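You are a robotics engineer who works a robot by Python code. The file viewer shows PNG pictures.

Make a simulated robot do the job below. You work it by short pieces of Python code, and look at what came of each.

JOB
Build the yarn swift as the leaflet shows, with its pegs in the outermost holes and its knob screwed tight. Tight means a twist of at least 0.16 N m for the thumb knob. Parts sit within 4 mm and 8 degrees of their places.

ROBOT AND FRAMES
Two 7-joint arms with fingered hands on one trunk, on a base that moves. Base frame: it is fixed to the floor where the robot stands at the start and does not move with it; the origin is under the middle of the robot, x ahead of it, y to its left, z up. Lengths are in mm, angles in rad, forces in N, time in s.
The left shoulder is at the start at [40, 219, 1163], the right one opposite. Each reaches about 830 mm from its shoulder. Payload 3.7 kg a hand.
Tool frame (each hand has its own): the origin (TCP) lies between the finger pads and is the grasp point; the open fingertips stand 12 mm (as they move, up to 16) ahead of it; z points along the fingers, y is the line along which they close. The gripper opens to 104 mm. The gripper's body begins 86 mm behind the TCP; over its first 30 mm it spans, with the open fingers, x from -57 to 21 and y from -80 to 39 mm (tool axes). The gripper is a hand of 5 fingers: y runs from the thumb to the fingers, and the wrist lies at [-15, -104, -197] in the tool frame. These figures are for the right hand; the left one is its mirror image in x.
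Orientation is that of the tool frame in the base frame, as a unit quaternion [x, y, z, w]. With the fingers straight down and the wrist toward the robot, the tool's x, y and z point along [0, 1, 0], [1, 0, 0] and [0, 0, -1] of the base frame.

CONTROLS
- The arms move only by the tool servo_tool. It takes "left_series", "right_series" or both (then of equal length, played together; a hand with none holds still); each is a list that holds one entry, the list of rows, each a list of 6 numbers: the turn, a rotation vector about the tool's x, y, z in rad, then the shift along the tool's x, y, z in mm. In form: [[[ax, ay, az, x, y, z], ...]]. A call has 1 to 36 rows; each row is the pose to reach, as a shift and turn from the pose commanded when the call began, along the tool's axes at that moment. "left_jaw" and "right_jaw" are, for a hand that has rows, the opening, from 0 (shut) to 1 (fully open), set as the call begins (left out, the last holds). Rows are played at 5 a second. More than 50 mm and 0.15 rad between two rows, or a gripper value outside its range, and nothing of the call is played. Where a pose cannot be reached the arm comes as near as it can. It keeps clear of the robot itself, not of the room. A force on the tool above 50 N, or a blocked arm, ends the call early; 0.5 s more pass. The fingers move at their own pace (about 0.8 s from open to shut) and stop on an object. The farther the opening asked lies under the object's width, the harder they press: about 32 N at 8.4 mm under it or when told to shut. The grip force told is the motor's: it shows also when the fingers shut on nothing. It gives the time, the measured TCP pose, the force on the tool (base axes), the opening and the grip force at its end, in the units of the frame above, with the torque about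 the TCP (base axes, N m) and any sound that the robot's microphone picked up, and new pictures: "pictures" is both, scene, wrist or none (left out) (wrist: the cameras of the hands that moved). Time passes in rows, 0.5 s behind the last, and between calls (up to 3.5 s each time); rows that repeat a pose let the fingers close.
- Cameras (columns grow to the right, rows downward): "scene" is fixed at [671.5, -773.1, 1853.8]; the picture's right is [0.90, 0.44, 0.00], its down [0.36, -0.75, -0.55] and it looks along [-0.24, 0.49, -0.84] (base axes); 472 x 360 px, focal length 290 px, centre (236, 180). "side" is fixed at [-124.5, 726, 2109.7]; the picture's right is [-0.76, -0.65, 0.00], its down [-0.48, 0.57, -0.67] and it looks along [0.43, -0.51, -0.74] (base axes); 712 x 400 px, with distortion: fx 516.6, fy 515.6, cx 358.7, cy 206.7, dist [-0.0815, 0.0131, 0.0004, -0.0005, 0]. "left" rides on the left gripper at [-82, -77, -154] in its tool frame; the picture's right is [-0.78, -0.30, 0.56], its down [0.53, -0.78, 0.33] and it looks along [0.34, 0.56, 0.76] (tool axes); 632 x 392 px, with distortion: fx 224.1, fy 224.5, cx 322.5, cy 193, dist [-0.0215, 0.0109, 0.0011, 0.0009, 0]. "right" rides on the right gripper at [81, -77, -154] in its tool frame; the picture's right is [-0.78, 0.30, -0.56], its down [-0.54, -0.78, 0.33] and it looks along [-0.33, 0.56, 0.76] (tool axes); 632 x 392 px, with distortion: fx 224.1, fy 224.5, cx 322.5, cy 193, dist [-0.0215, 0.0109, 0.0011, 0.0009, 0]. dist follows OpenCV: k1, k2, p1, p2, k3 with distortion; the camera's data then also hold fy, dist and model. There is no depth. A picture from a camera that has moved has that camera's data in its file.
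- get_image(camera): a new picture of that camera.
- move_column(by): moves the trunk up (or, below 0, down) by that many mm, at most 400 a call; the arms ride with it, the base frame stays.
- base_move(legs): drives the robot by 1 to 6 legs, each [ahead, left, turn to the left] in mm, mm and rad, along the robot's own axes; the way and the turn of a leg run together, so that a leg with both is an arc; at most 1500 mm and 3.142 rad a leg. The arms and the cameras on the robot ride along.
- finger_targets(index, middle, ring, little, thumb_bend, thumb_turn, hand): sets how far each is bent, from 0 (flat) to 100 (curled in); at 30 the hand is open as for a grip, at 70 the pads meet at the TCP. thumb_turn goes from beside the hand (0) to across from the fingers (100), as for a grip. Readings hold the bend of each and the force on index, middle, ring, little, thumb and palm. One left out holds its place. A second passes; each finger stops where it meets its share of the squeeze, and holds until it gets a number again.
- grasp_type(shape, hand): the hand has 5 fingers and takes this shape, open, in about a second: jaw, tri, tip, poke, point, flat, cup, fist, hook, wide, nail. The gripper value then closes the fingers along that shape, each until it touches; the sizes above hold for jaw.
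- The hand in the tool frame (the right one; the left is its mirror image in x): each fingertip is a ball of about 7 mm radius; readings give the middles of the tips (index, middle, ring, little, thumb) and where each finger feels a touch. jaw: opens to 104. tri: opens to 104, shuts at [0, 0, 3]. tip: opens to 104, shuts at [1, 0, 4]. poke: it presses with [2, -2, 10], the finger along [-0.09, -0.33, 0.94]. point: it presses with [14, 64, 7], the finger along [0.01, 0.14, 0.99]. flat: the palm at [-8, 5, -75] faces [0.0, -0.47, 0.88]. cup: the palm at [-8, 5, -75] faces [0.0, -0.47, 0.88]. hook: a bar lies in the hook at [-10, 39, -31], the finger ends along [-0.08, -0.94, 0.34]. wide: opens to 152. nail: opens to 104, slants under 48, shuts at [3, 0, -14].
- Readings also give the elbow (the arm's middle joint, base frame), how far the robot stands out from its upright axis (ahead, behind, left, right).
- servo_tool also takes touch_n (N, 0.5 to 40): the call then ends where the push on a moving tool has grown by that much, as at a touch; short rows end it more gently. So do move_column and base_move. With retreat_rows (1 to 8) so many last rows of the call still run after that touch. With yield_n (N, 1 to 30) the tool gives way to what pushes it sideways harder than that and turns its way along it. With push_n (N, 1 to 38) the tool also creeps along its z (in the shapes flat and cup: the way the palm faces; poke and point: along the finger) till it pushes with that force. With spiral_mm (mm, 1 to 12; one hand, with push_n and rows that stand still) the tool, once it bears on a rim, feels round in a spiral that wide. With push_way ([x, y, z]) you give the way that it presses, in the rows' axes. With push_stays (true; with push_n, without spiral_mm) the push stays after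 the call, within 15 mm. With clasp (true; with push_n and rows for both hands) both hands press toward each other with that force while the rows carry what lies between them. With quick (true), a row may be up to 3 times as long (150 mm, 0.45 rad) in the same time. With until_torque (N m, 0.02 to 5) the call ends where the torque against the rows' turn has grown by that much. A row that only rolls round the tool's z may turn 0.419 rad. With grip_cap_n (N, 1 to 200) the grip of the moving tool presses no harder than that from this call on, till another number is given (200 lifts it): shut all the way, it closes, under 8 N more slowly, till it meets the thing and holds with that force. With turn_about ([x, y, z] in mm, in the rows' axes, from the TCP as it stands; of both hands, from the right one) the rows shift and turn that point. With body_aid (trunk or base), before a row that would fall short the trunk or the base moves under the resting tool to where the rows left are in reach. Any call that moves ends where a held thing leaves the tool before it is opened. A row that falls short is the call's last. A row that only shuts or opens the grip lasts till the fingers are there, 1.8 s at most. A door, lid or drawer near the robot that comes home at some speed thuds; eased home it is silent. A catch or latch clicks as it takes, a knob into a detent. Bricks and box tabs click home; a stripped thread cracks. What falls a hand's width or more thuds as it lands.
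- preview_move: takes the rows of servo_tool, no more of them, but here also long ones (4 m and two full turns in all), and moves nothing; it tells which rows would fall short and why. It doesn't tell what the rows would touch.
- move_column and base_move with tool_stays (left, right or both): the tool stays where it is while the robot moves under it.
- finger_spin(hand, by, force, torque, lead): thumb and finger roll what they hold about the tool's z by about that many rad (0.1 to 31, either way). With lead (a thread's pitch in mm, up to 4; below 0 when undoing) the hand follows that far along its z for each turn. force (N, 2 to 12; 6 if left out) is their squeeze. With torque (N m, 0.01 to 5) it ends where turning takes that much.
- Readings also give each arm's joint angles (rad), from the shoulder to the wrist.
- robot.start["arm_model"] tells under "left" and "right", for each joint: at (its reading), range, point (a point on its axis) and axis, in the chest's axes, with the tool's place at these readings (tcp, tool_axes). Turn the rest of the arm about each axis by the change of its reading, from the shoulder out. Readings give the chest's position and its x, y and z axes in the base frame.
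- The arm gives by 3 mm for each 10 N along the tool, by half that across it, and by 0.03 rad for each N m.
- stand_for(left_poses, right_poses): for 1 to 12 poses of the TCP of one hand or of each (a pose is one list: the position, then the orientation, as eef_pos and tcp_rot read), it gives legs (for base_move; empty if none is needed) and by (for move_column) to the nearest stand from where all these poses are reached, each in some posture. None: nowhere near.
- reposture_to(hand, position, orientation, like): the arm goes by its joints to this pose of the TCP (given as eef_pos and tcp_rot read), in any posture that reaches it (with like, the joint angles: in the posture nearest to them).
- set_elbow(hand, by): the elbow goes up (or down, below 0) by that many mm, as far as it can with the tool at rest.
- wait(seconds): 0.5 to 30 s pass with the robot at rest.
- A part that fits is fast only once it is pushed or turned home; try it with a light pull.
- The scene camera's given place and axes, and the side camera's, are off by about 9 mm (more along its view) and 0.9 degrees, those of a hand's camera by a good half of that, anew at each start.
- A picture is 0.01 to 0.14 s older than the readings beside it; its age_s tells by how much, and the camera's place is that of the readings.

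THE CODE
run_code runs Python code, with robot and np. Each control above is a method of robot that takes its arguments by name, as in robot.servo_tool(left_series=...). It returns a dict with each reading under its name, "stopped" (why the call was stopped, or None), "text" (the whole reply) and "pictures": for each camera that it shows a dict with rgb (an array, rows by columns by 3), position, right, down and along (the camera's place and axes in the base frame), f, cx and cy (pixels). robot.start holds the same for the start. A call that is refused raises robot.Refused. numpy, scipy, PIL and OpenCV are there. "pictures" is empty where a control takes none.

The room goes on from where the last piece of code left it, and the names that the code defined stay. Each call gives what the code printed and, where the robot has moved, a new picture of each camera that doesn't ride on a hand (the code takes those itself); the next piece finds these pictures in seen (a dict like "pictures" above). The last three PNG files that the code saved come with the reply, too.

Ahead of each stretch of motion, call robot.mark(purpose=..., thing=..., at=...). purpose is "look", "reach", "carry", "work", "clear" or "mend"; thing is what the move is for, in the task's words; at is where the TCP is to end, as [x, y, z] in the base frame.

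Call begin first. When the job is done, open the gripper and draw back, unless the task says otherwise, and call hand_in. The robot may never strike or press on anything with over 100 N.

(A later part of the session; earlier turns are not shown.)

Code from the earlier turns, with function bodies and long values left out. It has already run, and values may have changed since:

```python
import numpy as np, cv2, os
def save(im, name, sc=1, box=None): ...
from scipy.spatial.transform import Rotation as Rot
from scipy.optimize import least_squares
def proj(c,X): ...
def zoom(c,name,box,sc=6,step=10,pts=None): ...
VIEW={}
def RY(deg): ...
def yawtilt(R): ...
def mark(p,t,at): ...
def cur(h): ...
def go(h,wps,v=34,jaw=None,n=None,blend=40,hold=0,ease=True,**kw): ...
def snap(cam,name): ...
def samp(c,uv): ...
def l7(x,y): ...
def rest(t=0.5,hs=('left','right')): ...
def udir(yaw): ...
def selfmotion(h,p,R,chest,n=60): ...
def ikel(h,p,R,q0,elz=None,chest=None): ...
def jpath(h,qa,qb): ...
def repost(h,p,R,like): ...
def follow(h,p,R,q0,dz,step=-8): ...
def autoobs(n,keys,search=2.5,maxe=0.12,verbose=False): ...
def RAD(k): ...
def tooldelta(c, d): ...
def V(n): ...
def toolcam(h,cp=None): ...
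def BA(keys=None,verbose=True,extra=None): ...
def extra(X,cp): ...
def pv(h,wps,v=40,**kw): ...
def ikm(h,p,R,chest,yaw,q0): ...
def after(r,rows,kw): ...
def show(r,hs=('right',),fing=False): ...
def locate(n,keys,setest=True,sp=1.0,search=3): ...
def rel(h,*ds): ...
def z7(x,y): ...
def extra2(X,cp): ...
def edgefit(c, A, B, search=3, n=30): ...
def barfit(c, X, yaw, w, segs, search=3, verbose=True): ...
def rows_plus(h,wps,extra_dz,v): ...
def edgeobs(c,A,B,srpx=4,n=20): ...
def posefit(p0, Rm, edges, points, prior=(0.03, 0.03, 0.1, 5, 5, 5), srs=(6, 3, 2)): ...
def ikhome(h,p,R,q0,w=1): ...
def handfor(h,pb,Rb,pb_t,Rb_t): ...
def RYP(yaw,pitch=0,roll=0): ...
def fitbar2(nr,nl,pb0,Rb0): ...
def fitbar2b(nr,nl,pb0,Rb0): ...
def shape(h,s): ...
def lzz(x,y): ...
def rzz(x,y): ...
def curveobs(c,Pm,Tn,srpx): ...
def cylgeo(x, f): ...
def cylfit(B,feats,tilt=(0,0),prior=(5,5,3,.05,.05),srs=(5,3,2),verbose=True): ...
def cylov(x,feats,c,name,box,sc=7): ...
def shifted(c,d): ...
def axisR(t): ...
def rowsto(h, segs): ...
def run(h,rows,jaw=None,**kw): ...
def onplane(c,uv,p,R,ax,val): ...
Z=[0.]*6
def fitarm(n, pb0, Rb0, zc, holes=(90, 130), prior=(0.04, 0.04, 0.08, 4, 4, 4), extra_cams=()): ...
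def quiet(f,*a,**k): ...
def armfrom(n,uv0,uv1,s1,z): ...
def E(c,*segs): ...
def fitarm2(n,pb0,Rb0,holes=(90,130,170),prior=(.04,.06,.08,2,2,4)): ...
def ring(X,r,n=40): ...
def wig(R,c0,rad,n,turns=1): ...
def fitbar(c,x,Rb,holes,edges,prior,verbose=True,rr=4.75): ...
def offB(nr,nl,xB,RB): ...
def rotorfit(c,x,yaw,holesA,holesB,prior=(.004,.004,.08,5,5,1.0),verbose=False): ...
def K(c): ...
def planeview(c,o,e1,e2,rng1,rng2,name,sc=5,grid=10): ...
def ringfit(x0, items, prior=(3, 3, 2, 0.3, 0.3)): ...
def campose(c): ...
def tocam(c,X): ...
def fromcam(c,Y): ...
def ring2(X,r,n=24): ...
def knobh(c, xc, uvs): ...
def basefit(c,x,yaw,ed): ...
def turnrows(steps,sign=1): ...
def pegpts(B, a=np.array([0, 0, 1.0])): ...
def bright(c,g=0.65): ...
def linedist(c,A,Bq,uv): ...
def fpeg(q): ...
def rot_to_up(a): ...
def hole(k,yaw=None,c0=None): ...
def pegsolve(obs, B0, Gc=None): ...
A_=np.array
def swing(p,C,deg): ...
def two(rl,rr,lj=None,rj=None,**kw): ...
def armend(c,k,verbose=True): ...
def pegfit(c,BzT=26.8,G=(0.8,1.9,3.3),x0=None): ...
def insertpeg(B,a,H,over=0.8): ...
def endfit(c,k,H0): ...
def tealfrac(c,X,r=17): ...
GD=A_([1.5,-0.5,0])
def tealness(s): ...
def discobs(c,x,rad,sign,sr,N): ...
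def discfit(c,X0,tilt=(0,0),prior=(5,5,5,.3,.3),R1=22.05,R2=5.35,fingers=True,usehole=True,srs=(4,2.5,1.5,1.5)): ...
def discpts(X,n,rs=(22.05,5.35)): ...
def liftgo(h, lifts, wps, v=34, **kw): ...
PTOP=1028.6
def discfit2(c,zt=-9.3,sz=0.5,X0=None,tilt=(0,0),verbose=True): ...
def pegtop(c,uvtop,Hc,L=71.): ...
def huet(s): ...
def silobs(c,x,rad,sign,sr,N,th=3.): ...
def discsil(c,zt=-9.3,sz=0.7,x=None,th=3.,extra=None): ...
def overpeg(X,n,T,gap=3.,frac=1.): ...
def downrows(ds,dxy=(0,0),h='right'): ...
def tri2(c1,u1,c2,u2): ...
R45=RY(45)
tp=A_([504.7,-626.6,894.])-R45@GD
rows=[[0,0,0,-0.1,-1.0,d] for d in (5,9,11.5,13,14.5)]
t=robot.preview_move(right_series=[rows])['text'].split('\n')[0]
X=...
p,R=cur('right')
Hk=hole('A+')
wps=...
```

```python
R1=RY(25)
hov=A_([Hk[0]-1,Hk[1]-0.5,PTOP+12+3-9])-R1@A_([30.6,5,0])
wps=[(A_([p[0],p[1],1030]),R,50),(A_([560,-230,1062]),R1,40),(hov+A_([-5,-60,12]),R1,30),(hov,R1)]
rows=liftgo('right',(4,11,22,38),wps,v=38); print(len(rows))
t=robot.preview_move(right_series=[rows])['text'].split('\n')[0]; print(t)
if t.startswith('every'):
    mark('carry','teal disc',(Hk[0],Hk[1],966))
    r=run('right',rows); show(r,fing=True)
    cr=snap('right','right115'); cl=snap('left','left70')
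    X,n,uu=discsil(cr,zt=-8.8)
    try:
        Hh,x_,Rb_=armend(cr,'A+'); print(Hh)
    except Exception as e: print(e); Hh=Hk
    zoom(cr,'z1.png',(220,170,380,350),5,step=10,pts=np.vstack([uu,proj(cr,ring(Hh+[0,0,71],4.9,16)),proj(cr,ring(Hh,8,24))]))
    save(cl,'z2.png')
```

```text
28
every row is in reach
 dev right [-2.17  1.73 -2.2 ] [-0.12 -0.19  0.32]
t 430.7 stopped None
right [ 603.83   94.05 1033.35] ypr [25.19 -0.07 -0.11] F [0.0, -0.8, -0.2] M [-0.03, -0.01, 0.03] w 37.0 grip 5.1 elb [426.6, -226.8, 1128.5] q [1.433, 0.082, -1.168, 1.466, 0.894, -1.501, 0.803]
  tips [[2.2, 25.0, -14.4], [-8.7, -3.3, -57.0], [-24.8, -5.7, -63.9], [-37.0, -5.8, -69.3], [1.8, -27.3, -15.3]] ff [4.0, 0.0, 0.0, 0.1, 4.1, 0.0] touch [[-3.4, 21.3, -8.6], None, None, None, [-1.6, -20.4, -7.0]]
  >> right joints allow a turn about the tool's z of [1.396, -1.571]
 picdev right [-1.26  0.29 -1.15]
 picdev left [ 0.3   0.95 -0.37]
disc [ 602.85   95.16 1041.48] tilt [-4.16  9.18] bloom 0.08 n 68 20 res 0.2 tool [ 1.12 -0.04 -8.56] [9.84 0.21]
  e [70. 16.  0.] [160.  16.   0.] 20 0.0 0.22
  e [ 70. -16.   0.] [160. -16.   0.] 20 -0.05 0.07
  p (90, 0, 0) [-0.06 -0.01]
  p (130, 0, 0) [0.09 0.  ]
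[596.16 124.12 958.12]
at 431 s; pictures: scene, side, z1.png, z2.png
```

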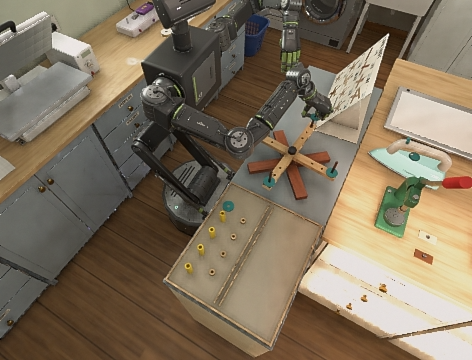

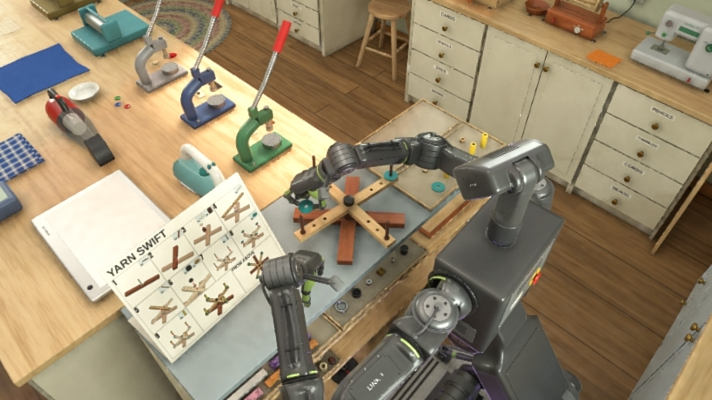

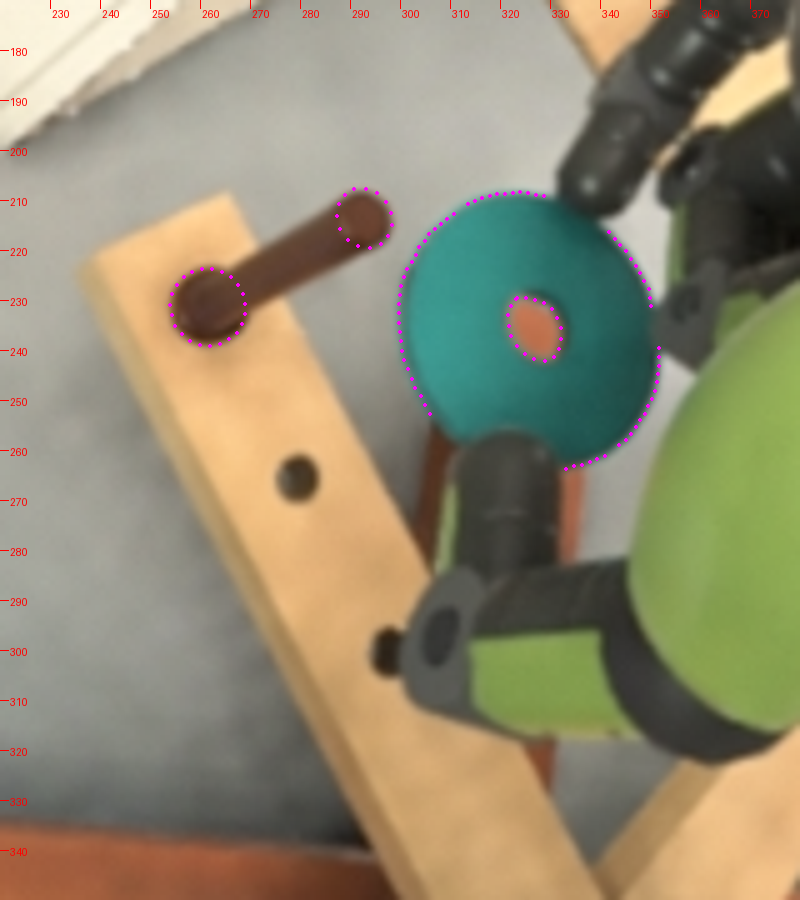

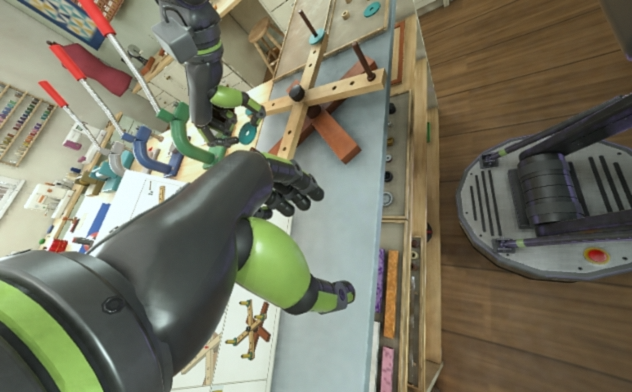

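```python
def pegsil(c,Hh,L=70.3,rad=4.9,ch=0.7):
    # fits the peg's top (xy) and lean from its silhouette; the foot is near Hh
    x=np.r_[Hh[:2],0,0]
    def geo(x):
        a=np.r_[x[2:],1.]; a/=np.linalg.norm(a); B=np.r_[x[:2],Hh[2]]; P=[];Nn=[]
        v=c['position']-(B+50*a); v-=a*(v@a); v/=np.linalg.norm(v); w=np.cross(a,v)
        for h in np.arange(18,L-3,4.):
            for sg in(1,-1): P.append(B+h*a+sg*rad*w); Nn.append(sg*w)
        for an in np.radians(np.arange(105,256,10)):
            d=np.cos(an)*v+np.sin(an)*w; P.append(B+(L-ch)*a+rad*d); Nn.append(d)
        for an in np.radians(np.arange(-80,81,16)):
            d=np.cos(an)*v+np.sin(an)*w; P.append(B+8*d); Nn.append(d)
        return A_(P),A_(Nn),B+L*a
    for sr in(3,2,1.5):
        P,Nn,_=geo(x); u=proj(c,P); nn=proj(c,P+Nn*.5)-u; nn/=np.linalg.norm(nn,axis=1)[:,None]
        t=np.linspace(-sr,sr,31); pr=lambda o: samp(c,u[:,None]+nn[:,None]*(t+o)[None,:,None])
        g=np.maximum((pr(.6)-pr(-.6)).sum(-1),0); im=g.argmax(1); ok=(g.max(1)>15)&(im>0)&(im<30)
        g2=np.maximum(g-.6*g.max(1,keepdims=True),0)*(np.abs(t[None]-t[im][:,None])<1.3)+1e-9
        uo=u+nn*((g2*t).sum(1)/g2.sum(1))[:,None]
        s_=least_squares(lambda q:np.r_[(((proj(c,geo(q[:4])[0])-uo)*nn).sum(1)-q[4])[ok]/0.25,q[4]/0.5],np.r_[x,0],loss='cauchy',x_scale=[1,1,.02,.02,.3]); x=s_.x[:4]
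    T=geo(x)[2]; print('peg foot',x[:2],'lean',np.degrees(x[2:]),'top',T,'bloom',round(s_.x[4],2),'res',round(float(np.median(np.abs(s_.fun))*.25),2))
    return T,uo[ok],x
for nme,k in(('right101','B+'),('right107','A-')):
    c=V(nme); h_,_,_=armend(c,k,False); print(h_); pegsil(c,h_)
T,uo,xp=pegsil(cr,Hh)
zoom(cr,'z1.png',(245,195,305,245),15,step=5,pts=uo)
zoom(cl,'z2.png',(220,105,300,175),11,step=5,pts=np.vstack([proj(cl,discpts(X,n)),proj(cl,ring(T,4.9,12))]))
```

```text
[736.18 -72.56 956.27]
peg foot [736.25 -72.42] lean [ 0.89 -0.15] top [ 737.34  -72.6  1026.57] bloom 0.27 res 0.04
[ 542.55 -211.64  959.38]
peg foot [ 542.97 -211.71] lean [ 0.46 -0.28] top [ 543.54 -212.05 1029.67] bloom 0.32 res 0.06
peg foot [595.79 124.11] lean [ 0.98 -0.34] top [ 596.99  123.69 1028.41] bloom 0.29 res 0.05
at 431 s; pictures: z1.png, z2.png
```

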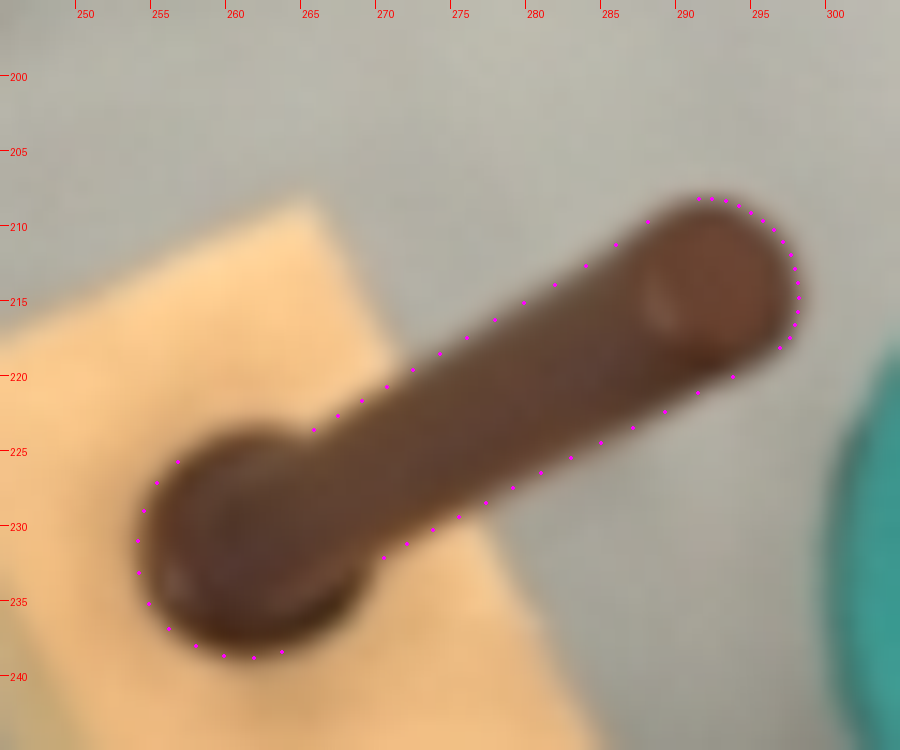

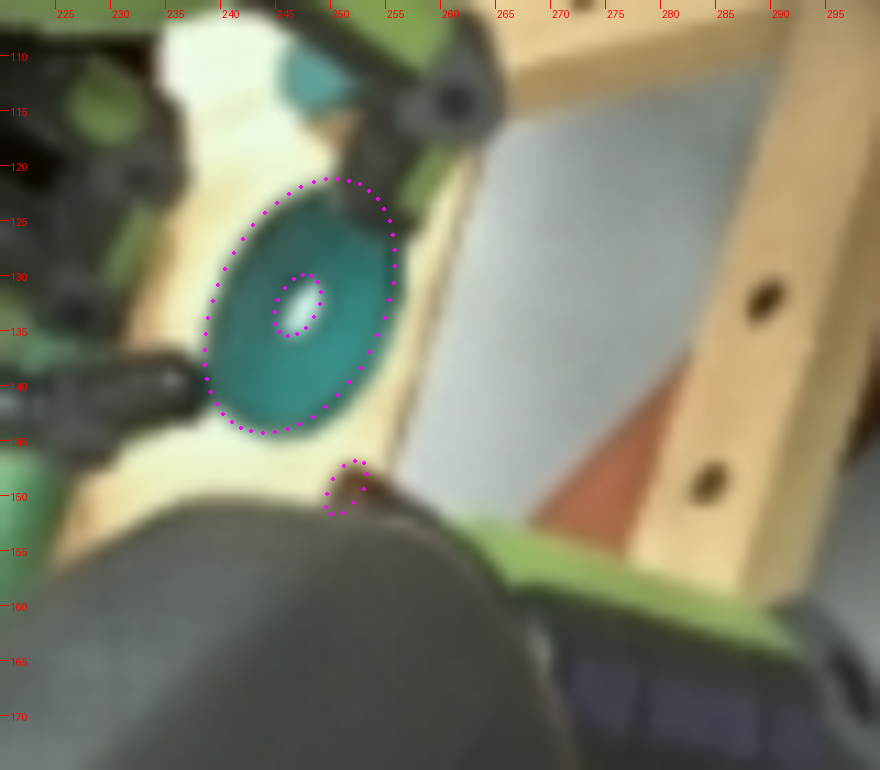

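```python
T=A_([596.6,123.8,1028.9])
p1,R1=overpeg(X,n,T+[0.1,0.4,0],gap=2.5)
print(p1,yawtilt(R1))
rows=rowsto('right',[(p1+[0,0,5],R1,4),(p1,R1,2)])
rr=rowsto('right',[(p1+[0,0,5],R1,4),(p1+[0,0,-58],R1,4)])
t=robot.preview_move(right_series=[rr])['text'].split('\n')[0]; print(t)
if t.startswith('every'):
    r=run('right',rows,touch_n=2); show(r,fing=True)
    cr=snap('right','right116'); cl=snap('left','left71')
    X,n,uu=discsil(cr,zt=-8.6,x=np.r_[cur('right')[0]+[0,0,8.6],0,0,0])
    Hh,x_,Rb_=armend(cr,'A+'); print(Hh)
    zoom(cr,'z1.png',(290,205,360,270),14,step=5,pts=np.vstack([proj(cr,discpts(X,n)),proj(cr,ring(T,4.9,16)),proj(cr,ring(Hh,8,24))]))
    zoom(cl,'z2.png',(230,125,275,165),20,step=5,pts=np.vstack([proj(cl,discpts(X,n)),proj(cl,ring(T,4.9,12))]))
```

```text
[ 596.61  124.56 1025.78] [25.18 -0.21  9.89]
every row is in reach
 dev right [ 0.79 -0.16 -0.98] [-0.05 -0.35 -0.06]
t 432.7 stopped None
right [ 596.83  124.52 1025.5 ] ypr [25.16 -0.31  9.82] F [-0.1, -1.0, 0.1] M [0.05, 0.01, 0.0] w 36.3 grip 4.9 elb [420.4, -219.2, 1108.9] q [1.363, 0.059, -1.11, 1.438, 0.913, -1.407, 0.843]
  tips [[2.2, 25.0, -14.4], [-8.7, -3.3, -57.0], [-24.8, -5.7, -63.9], [-37.0, -5.8, -69.3], [3.7, -27.3, -15.2]] ff [3.8, 0.0, 0.0, 0.1, 3.8, 0.0] touch [[-2.8, 21.0, -7.9], None, None, None, [-0.9, -20.9, -7.9]]
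  >> right joints allow a turn about the tool's z of [1.396, -1.571]
 picdev right [ 1.1  -1.42 -0.9 ]
 picdev left [ 0.29  0.88 -0.45]
disc [ 597.42  124.13 1033.61] tilt [0.13 0.19] bloom 0.04 n 65 13 res 0.23 tool [ 1.21  0.31 -8.22] [9.86 0.49]
  skip 130 7.479650860087645 0.344887110463123
  e [70. 16.  0.] [160.  16.   0.] 16 0.97 1.15
  e [ 70. -16.   0.] [160. -16.   0.] 19 0.03 0.25
  p (90, 0, 0) [-0.09  0.05]
[595.27 123.31 955.94]
at 433 s; pictures: scene, side, z1.png, z2.png
```

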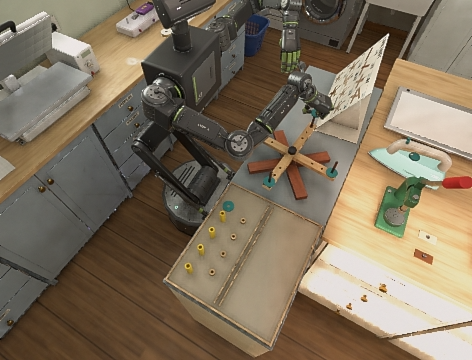

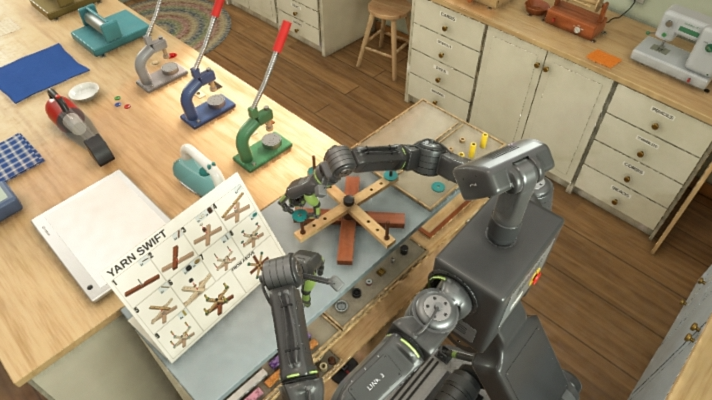

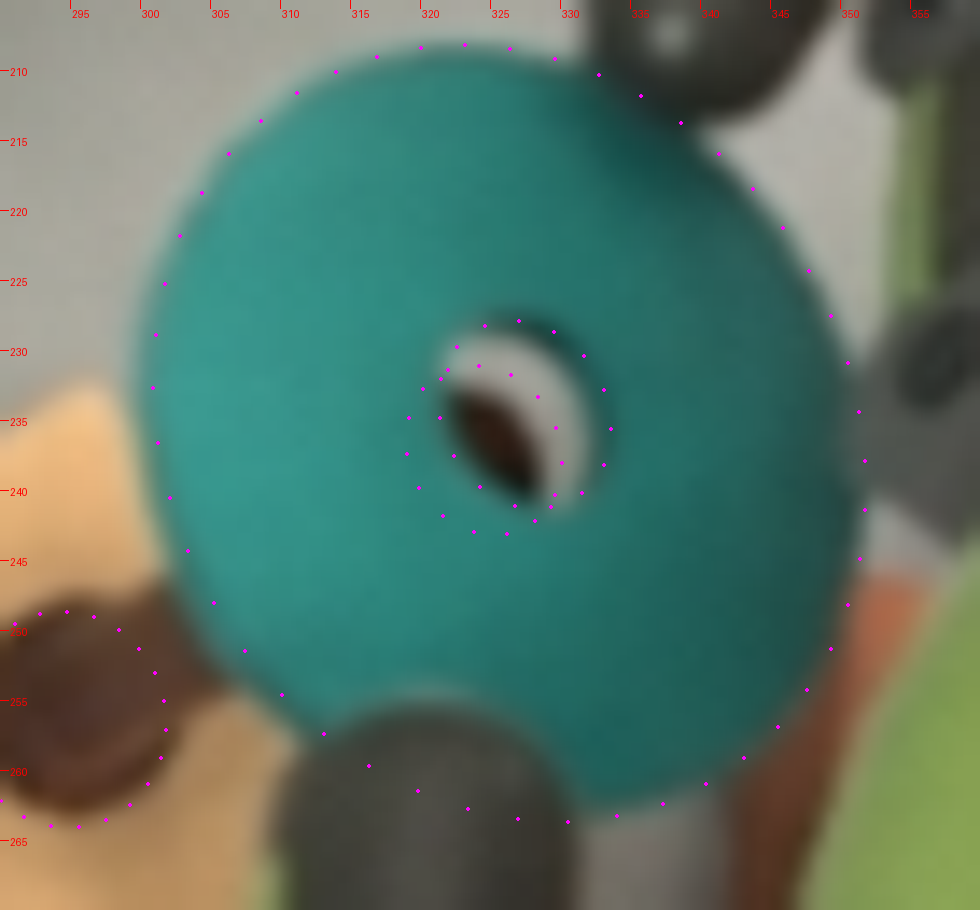

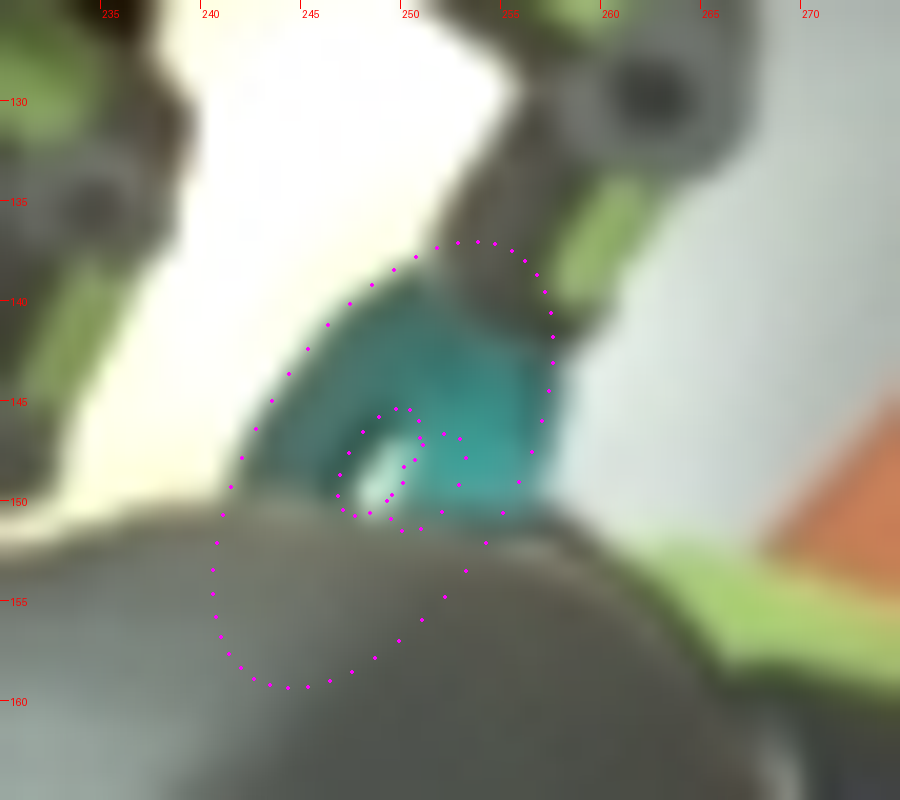

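```python
zoom(V('left70'),'z1.png',(240,138,265,160),36,step=2,pts=proj(V('left70'),ring(T,4.9,12)))
zoom(cl,'z2.png',(240,138,265,160),36,step=2,pts=proj(cl,discpts(X,n,(5.35,))))
zoom(cr,'z3.png',(315,223,340,247),36,step=2,pts=proj(cr,discpts(X-3*n,n,(5.35,))))
for c in(cr,cl): print(proj(c,X),[(proj(c,X+d)-proj(c,X))[0] for d in np.eye(3)])
print(proj(V('left70'),T))
```

```text
[[327.57 234.55]] [array([ 0.79, -0.78]), array([-0.84, -0.98]), array([ 0.56, -0.35])]
[[248.96 148.12]] [array([-0.37,  0.12]), array([-0.12,  0.49]), array([-0.45, -0.28])]
[[251.39 149.19]]
at 433 s; pictures: z1.png, z2.png, z3.png
```

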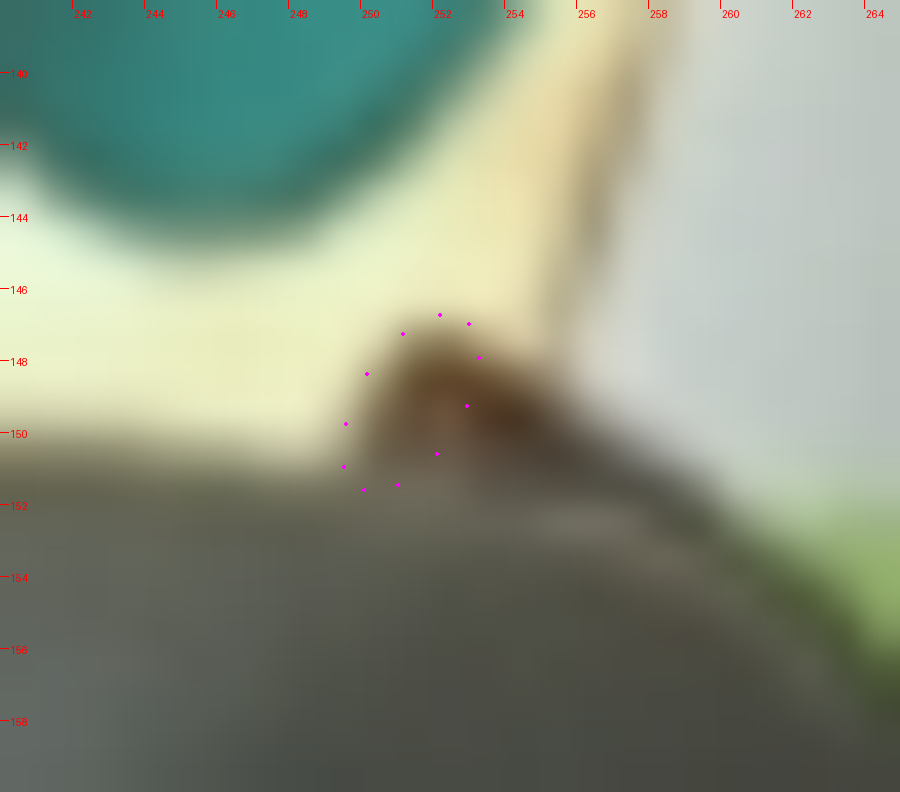

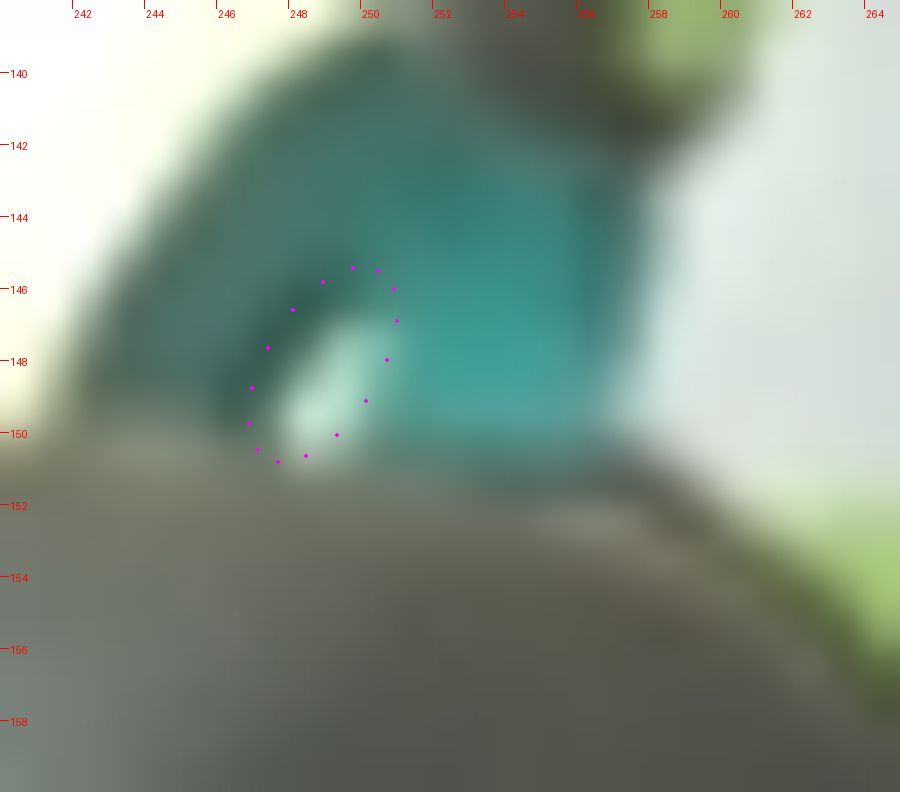

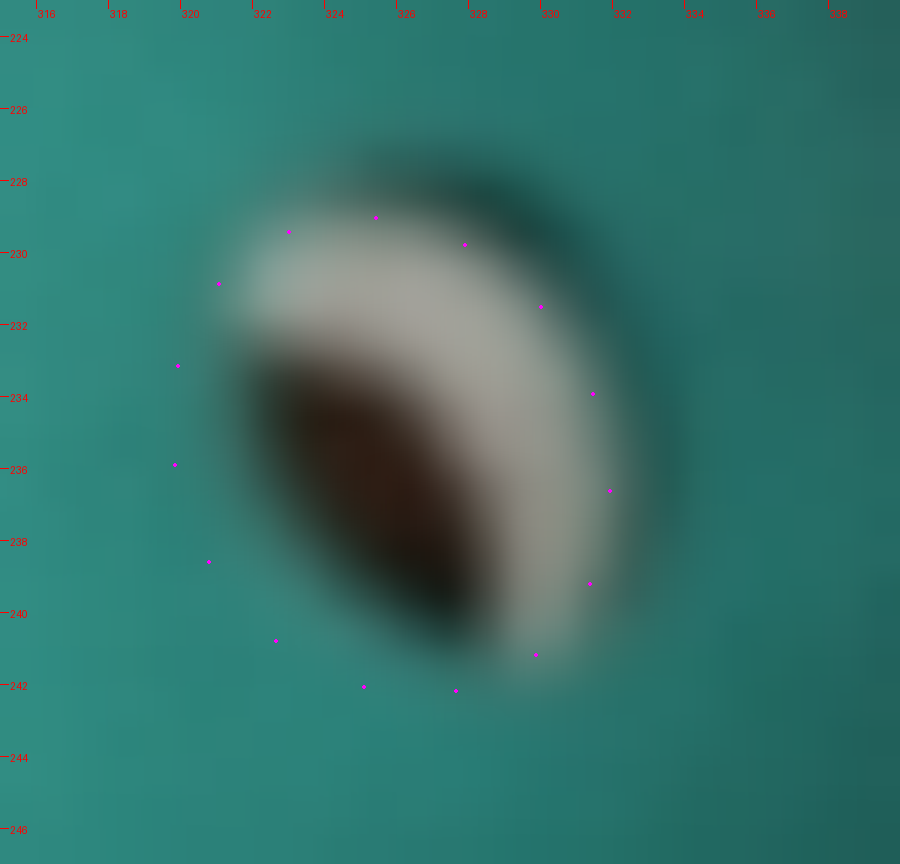

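```python
rows=downrows((0.2,),(-1.5,0.15))+downrows((1.0,2.5,4,5.5,7,9.5,14,23,34,45,54,59),(-1.5,0.15))
r=run('right',rows,touch_n=2.0); show(r,fing=True)
cr=snap('right','right117')
zoom(cr,'z1.png',(260,175,400,290),7,step=10)
```

```text
dev right [-1.08 -0.75 -2.1 ] [-0.1   0.24  0.  ]
t 436.4 stopped None
right [595.32 124.17 965.8 ] ypr [25.17 -0.19  9.8 ] F [-0.1, -0.3, 0.2] M [-0.02, 0.0, -0.02] w 36.1 grip 4.7 elb [416.3, -225.3, 1072.1] q [1.253, 0.082, -1.164, 1.463, 0.829, -1.328, 0.857]
  tips [[0.4, 26.1, -12.6], [-8.7, -3.3, -57.0], [-24.8, -5.7, -63.9], [-37.0, -5.8, -69.3], [1.8, -27.1, -15.5]] ff [4.7, 0.1, 0.0, 0.1, 4.7, 0.1] touch [[-2.9, 22.6, -7.3], None, None, None, [-3.5, -21.4, -7.3]]
  >> right joints allow a turn about the tool's z of [1.396, -1.571]
 picdev right [-0.06 -0.82 -1.32]
at 436 s; pictures: scene, side, z1.png
```

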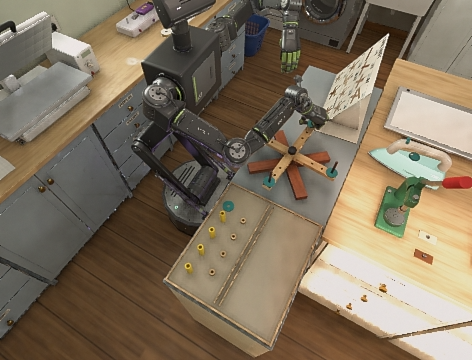

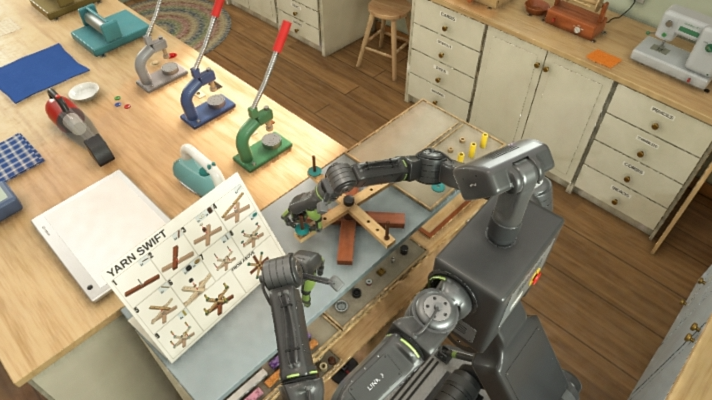

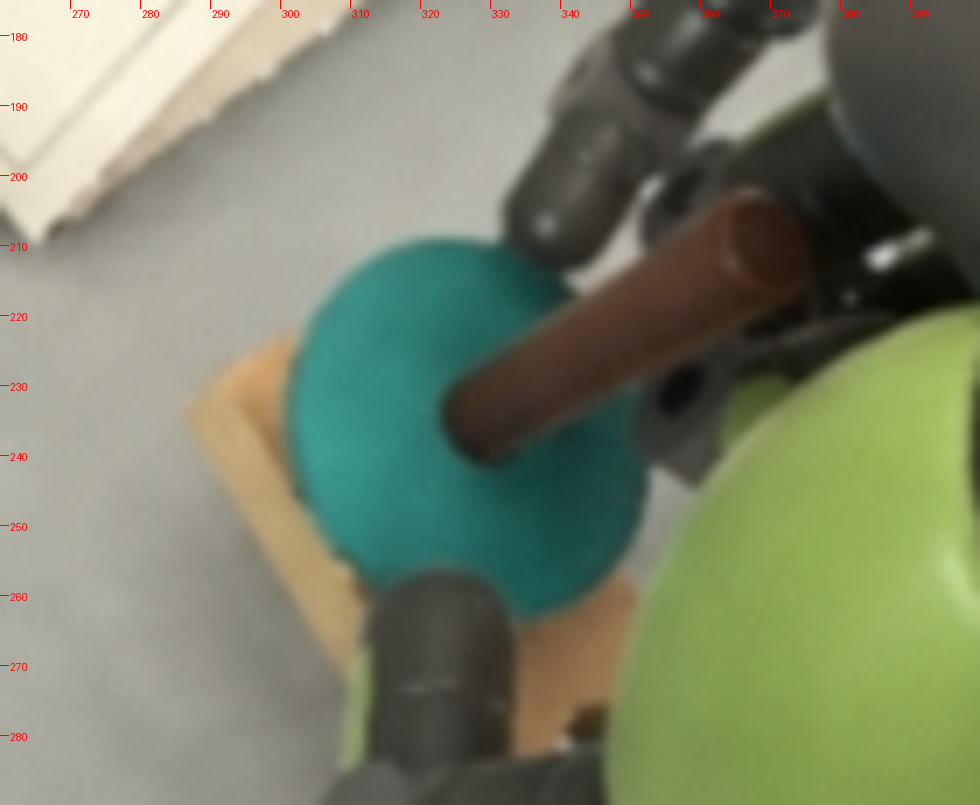

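```python
p,R=cur('right')
mark('clear','teal disc',p+[0,0,80])
r=run('right',[Z]*2,jaw=0.46)
cr=snap('right','right118'); X,n,uu=discfit(cr,A_([596,124,964.]))
R53=RY(53); p,R=cur('right')
tp=A_([436.5,-332.8,894.])-R53@GD
wps=[(p+[0,0,92],R,22),(A_([tp[0]+12,tp[1]+35,1052]),R53,45),(tp+[0,0,70],R53,30),(tp,R53)]
t=pv('right',wps); print(t)
if t.startswith('every'):
    mark('reach','teal disc',tp-[0,0,11.5])
    r=go('right',wps,v=40); show(r,fing=True)
    cr=snap('right','right119')
    X,n,uu=discfit(cr,A_([436.5,-332.8,891.3]),prior=(5,5,2,.003,.003))
    zoom(cr,'z1.png',(250,150,430,360),5,pts=uu)
```

```text
dev right [-1.21  0.99 -1.34] [-0.05  0.14 -0.01]
 picdev right [-0.01  0.16 -0.72]
disc [596.22 122.88 964.14] tilt [-5.22  0.12] n 65 11 err 0.097 tool [-1.84  0.45  0.76] [11.99 -4.53]
every row is in reach
 dev right [ 0.2 -0.7  1.8] [ 0.18 -0.18  0.17]
t 443.1 stopped None
right [ 438.1  -333.65  894.89] ypr [53.09 -0.14 -0.02] F [-0.1, 0.6, 0.6] M [0.01, 0.03, 0.05] w 48.9 grip 0.1 elb [124.8, -536.7, 1163.0] q [0.593, 1.599, -0.848, 2.046, 1.864, -0.777, -0.661]
  tips [[1.2, 31.4, -13.4], [-9.0, -4.1, -46.9], [-25.1, -7.5, -54.7], [-36.0, -8.8, -61.4], [-0.4, -32.2, -13.6]] ff [0.1, 0.0, 0.0, 0.1, 0.0, 0.0] touch None
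  >> right joints allow a turn about the tool's z of [2.793, -2.967]
 picdev right [-0.14 -1.    0.02]
disc [ 437.37 -332.95  891.42] tilt [ 0.51 -0.04] n 73 20 err 0.082 tool [1.16 0.41 3.48] [-0.43  0.4 ]
at 443 s; pictures: scene, side, z1.png
```

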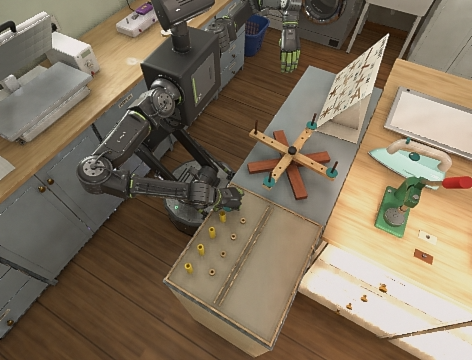

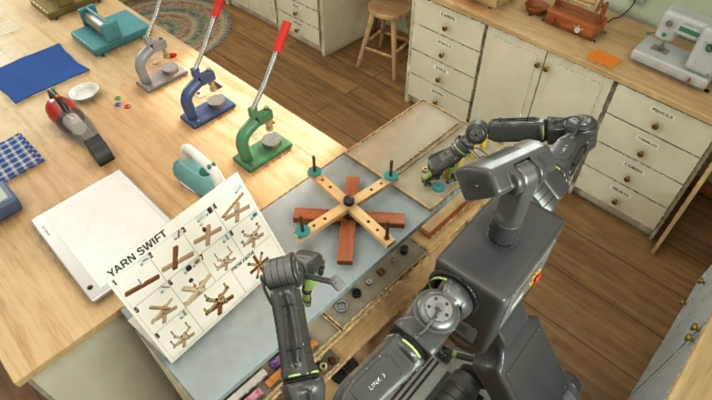

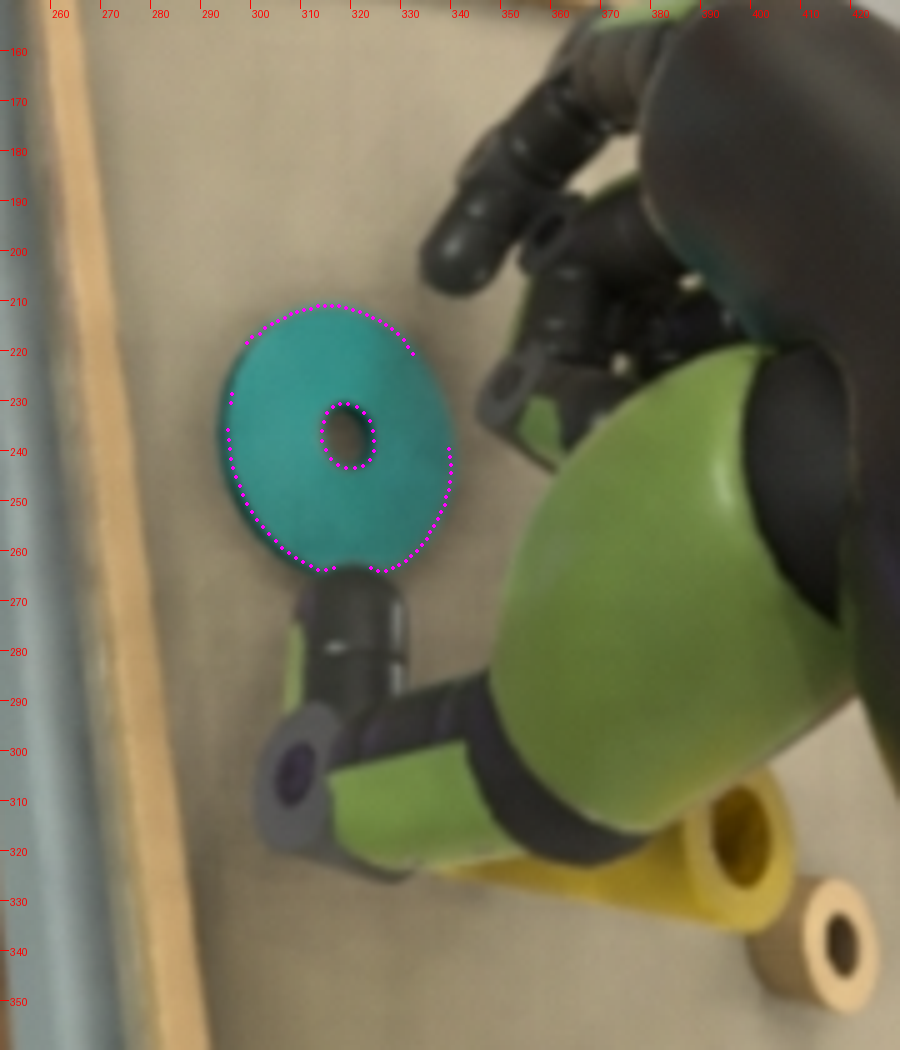

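```python
rows=[[0,0,0,0.1,0.7,d] for d in (5,9,11.5,13,14.5)]
r=run('right',rows,touch_n=2.5); show(r,fing=True)
if cur('right')[0][2]<884.5:
    r=run('right',[Z]*4,jaw=0,grip_cap_n=5,push_n=2.5); show(r,fing=True)
cr=snap('right','right120')
X,n,uu=discfit(cr,X)
zoom(cr,'z1.png',(270,180,440,360),5,pts=np.vstack([uu,proj(cr,ring(A_([443,-391.8,943.6]),10,24))]))
```

```text
dev right [0.19 2.54 0.  ] [ 0.09 -0.1   0.11]
t 444.8 stopped stopped in row 5 (right hand): the force on the tool changed by as much as was asked; the commanded pose now lies on the row's line, as far along as the tool got
right [ 438.49 -332.33  882.5 ] ypr [53.09 -0.16 -0.02] F [0.1, -0.1, 0.2] M [-0.02, 0.01, -0.01] w 47.3 grip 0.0 elb [128.5, -533.2, 1157.1] q [0.576, 1.58, -0.862, 2.037, 1.84, -0.752, -0.661]
  tips [[0.4, 32.1, -14.1], [-9.0, -4.1, -46.9], [-25.1, -7.5, -54.7], [-36.0, -8.8, -61.4], [1.2, -30.8, -14.0]] ff [0.1, 0.1, 0.0, 0.0, 0.1, 0.0] touch None
  >> right joints allow a turn about the tool's z of [2.793, -2.967]
 dev right [-0.39  1.83  0.  ] [ 0.06 -0.07  0.08]
t 446.8 stopped None
right [ 438.1  -330.51  882.5 ] ypr [53.15 -0.23 -0.03] F [0.8, -0.1, 2.6] M [0.02, -0.05, -0.01] w 36.6 grip 5.0 elb [128.6, -536.5, 1156.7] q [0.574, 1.581, -0.862, 2.039, 1.84, -0.749, -0.661]
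  tips [[2.3, 25.0, -14.8], [-9.1, -2.7, -57.0], [-24.6, -6.1, -64.0], [-36.3, -6.4, -69.2], [0.8, -26.5, -15.1]] ff [5.8, 0.0, 0.0, 0.1, 5.7, 0.1] touch [[-0.2, 21.3, -9.6], None, None, None, [-0.9, -22.2, -7.7]]
  >> right_mean force [0.39, -0.6, 2.96]
  >> right joints allow a turn about the tool's z of [2.793, -2.967]
 picdev right [ 0.77 -2.02  0.24]
disc [ 438.84 -330.96  890.69] tilt [-0.94  0.1 ] n 46 20 err 0.057 tool [ 0.04  0.68 -8.07] [ 0.76 -0.28]
at 447 s; pictures: scene, side, z1.png
```

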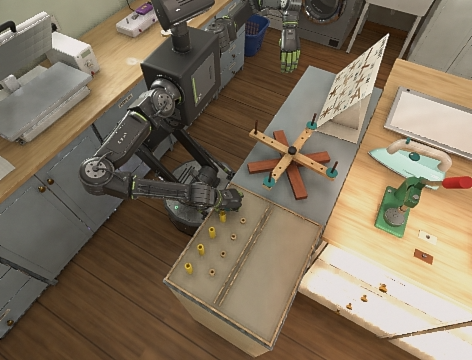

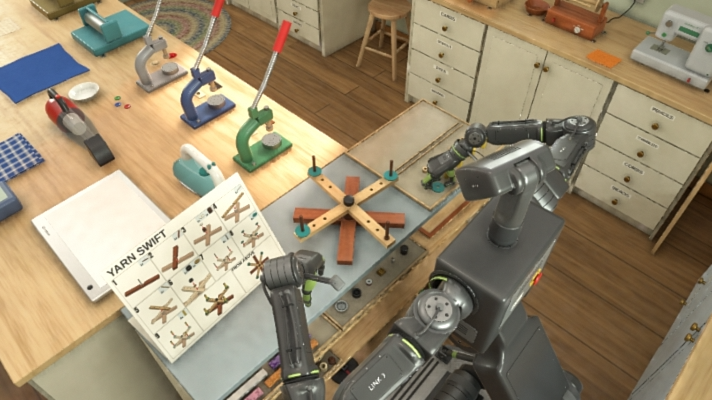

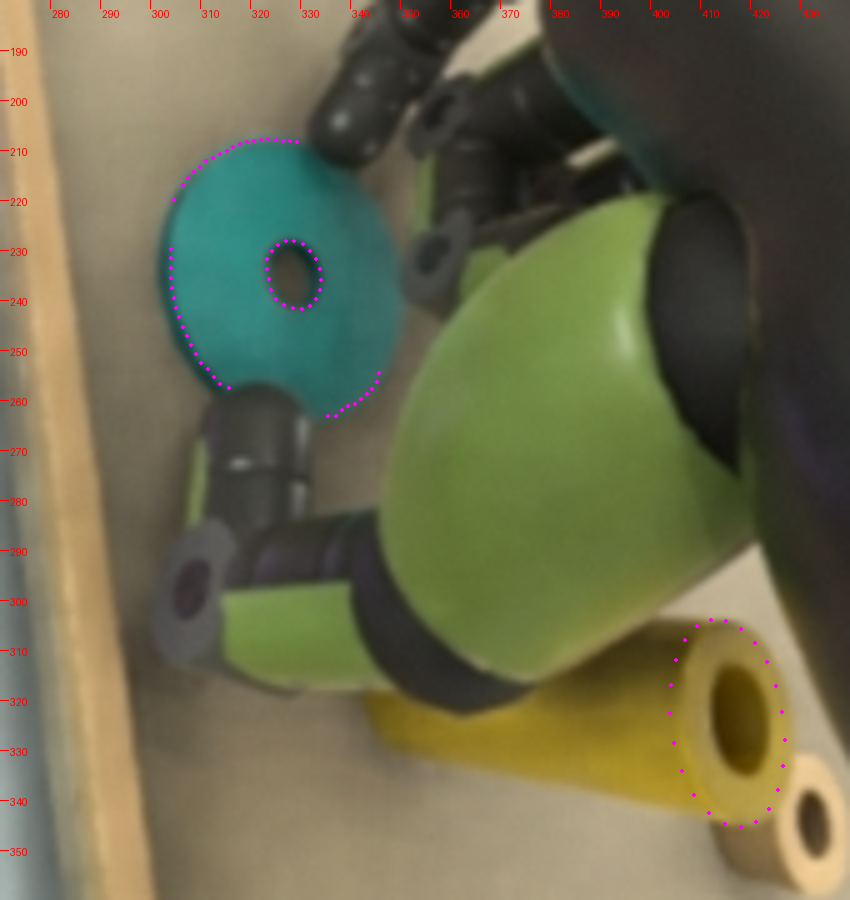

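```python
p,R=cur('right'); Hk=hole('B-')
R1=RY(53); Rt=R1@Rot.from_rotvec([0,np.radians(13.5),0]).as_matrix()
hov=A_([Hk[0],Hk[1],PTOP+12+3-9])-R1@A_([30.6,5,0])
wps=[(A_([p[0],p[1],1025]),R,50),(hov+A_([0,-70,12]),R1,30),(hov,R1)]
t=pv('right',wps[:2]+[(hov,R1,0),(A_([Hk[0],Hk[1],1025]),Rt,0),(A_([Hk[0],Hk[1],965]),Rt)]); print(t)
rows=liftgo('right',(4,11,22,38),wps,v=36); print(len(rows))
if t.startswith('every'):
    mark('carry','teal disc',(Hk[0],Hk[1],966))
    r=run('right',rows); show(r,fing=True)
    cr=snap('right','right121'); cl=snap('left','left72')
    X,n,uu=discsil(cr,zt=-8.6)
    zoom(cr,'z1.png',(220,170,380,310),6,step=10,pts=np.vstack([uu,proj(cr,ring(Hk+[0,0,71],4.9,16)),proj(cr,ring(Hk,8,24))]))
    zoom(cl,'z2.png',(315,10,395,100),10,pts=np.vstack([proj(cl,pegpts(Hk)),proj(cl,discpts(X,n))]))
```

```text
every row is in reach
17
 dev right [ 2.09  1.24 -3.  ] [-0.15 -0.07  0.02]
t 450.6 stopped None
right [ 424.8   -38.24 1032.89] ypr [53.01  0.04 -0.09] F [-0.7, 0.5, -0.5] M [0.0, 0.0, 0.02] w 36.0 grip 5.5 elb [370.9, -385.9, 1083.1] q [1.227, 0.595, -0.908, 2.297, 1.258, -1.581, 0.593]
  tips [[1.7, 25.5, -12.7], [-9.7, -1.8, -56.9], [-25.6, -5.3, -64.3], [-36.3, -6.4, -69.2], [2.1, -27.5, -15.4]] ff [5.1, 0.0, 0.0, 0.0, 5.0, 0.0] touch [[-3.2, 20.8, -7.1], None, None, None, [-2.1, -20.8, -6.8]]
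  >> right joints allow a turn about the tool's z of [2.967, -3.665]
 picdev right [ 1.87 -1.38 -1.3 ]
 picdev left [ 0.17  0.67 -0.33]
disc [ 424.3   -38.12 1040.89] tilt [-8.3   6.67] bloom 0.21 n 58 15 res 0.21 tool [ 1.3  -0.23 -8.47] [10.42  0.25]
at 451 s; pictures: scene, side, z1.png, z2.png
```

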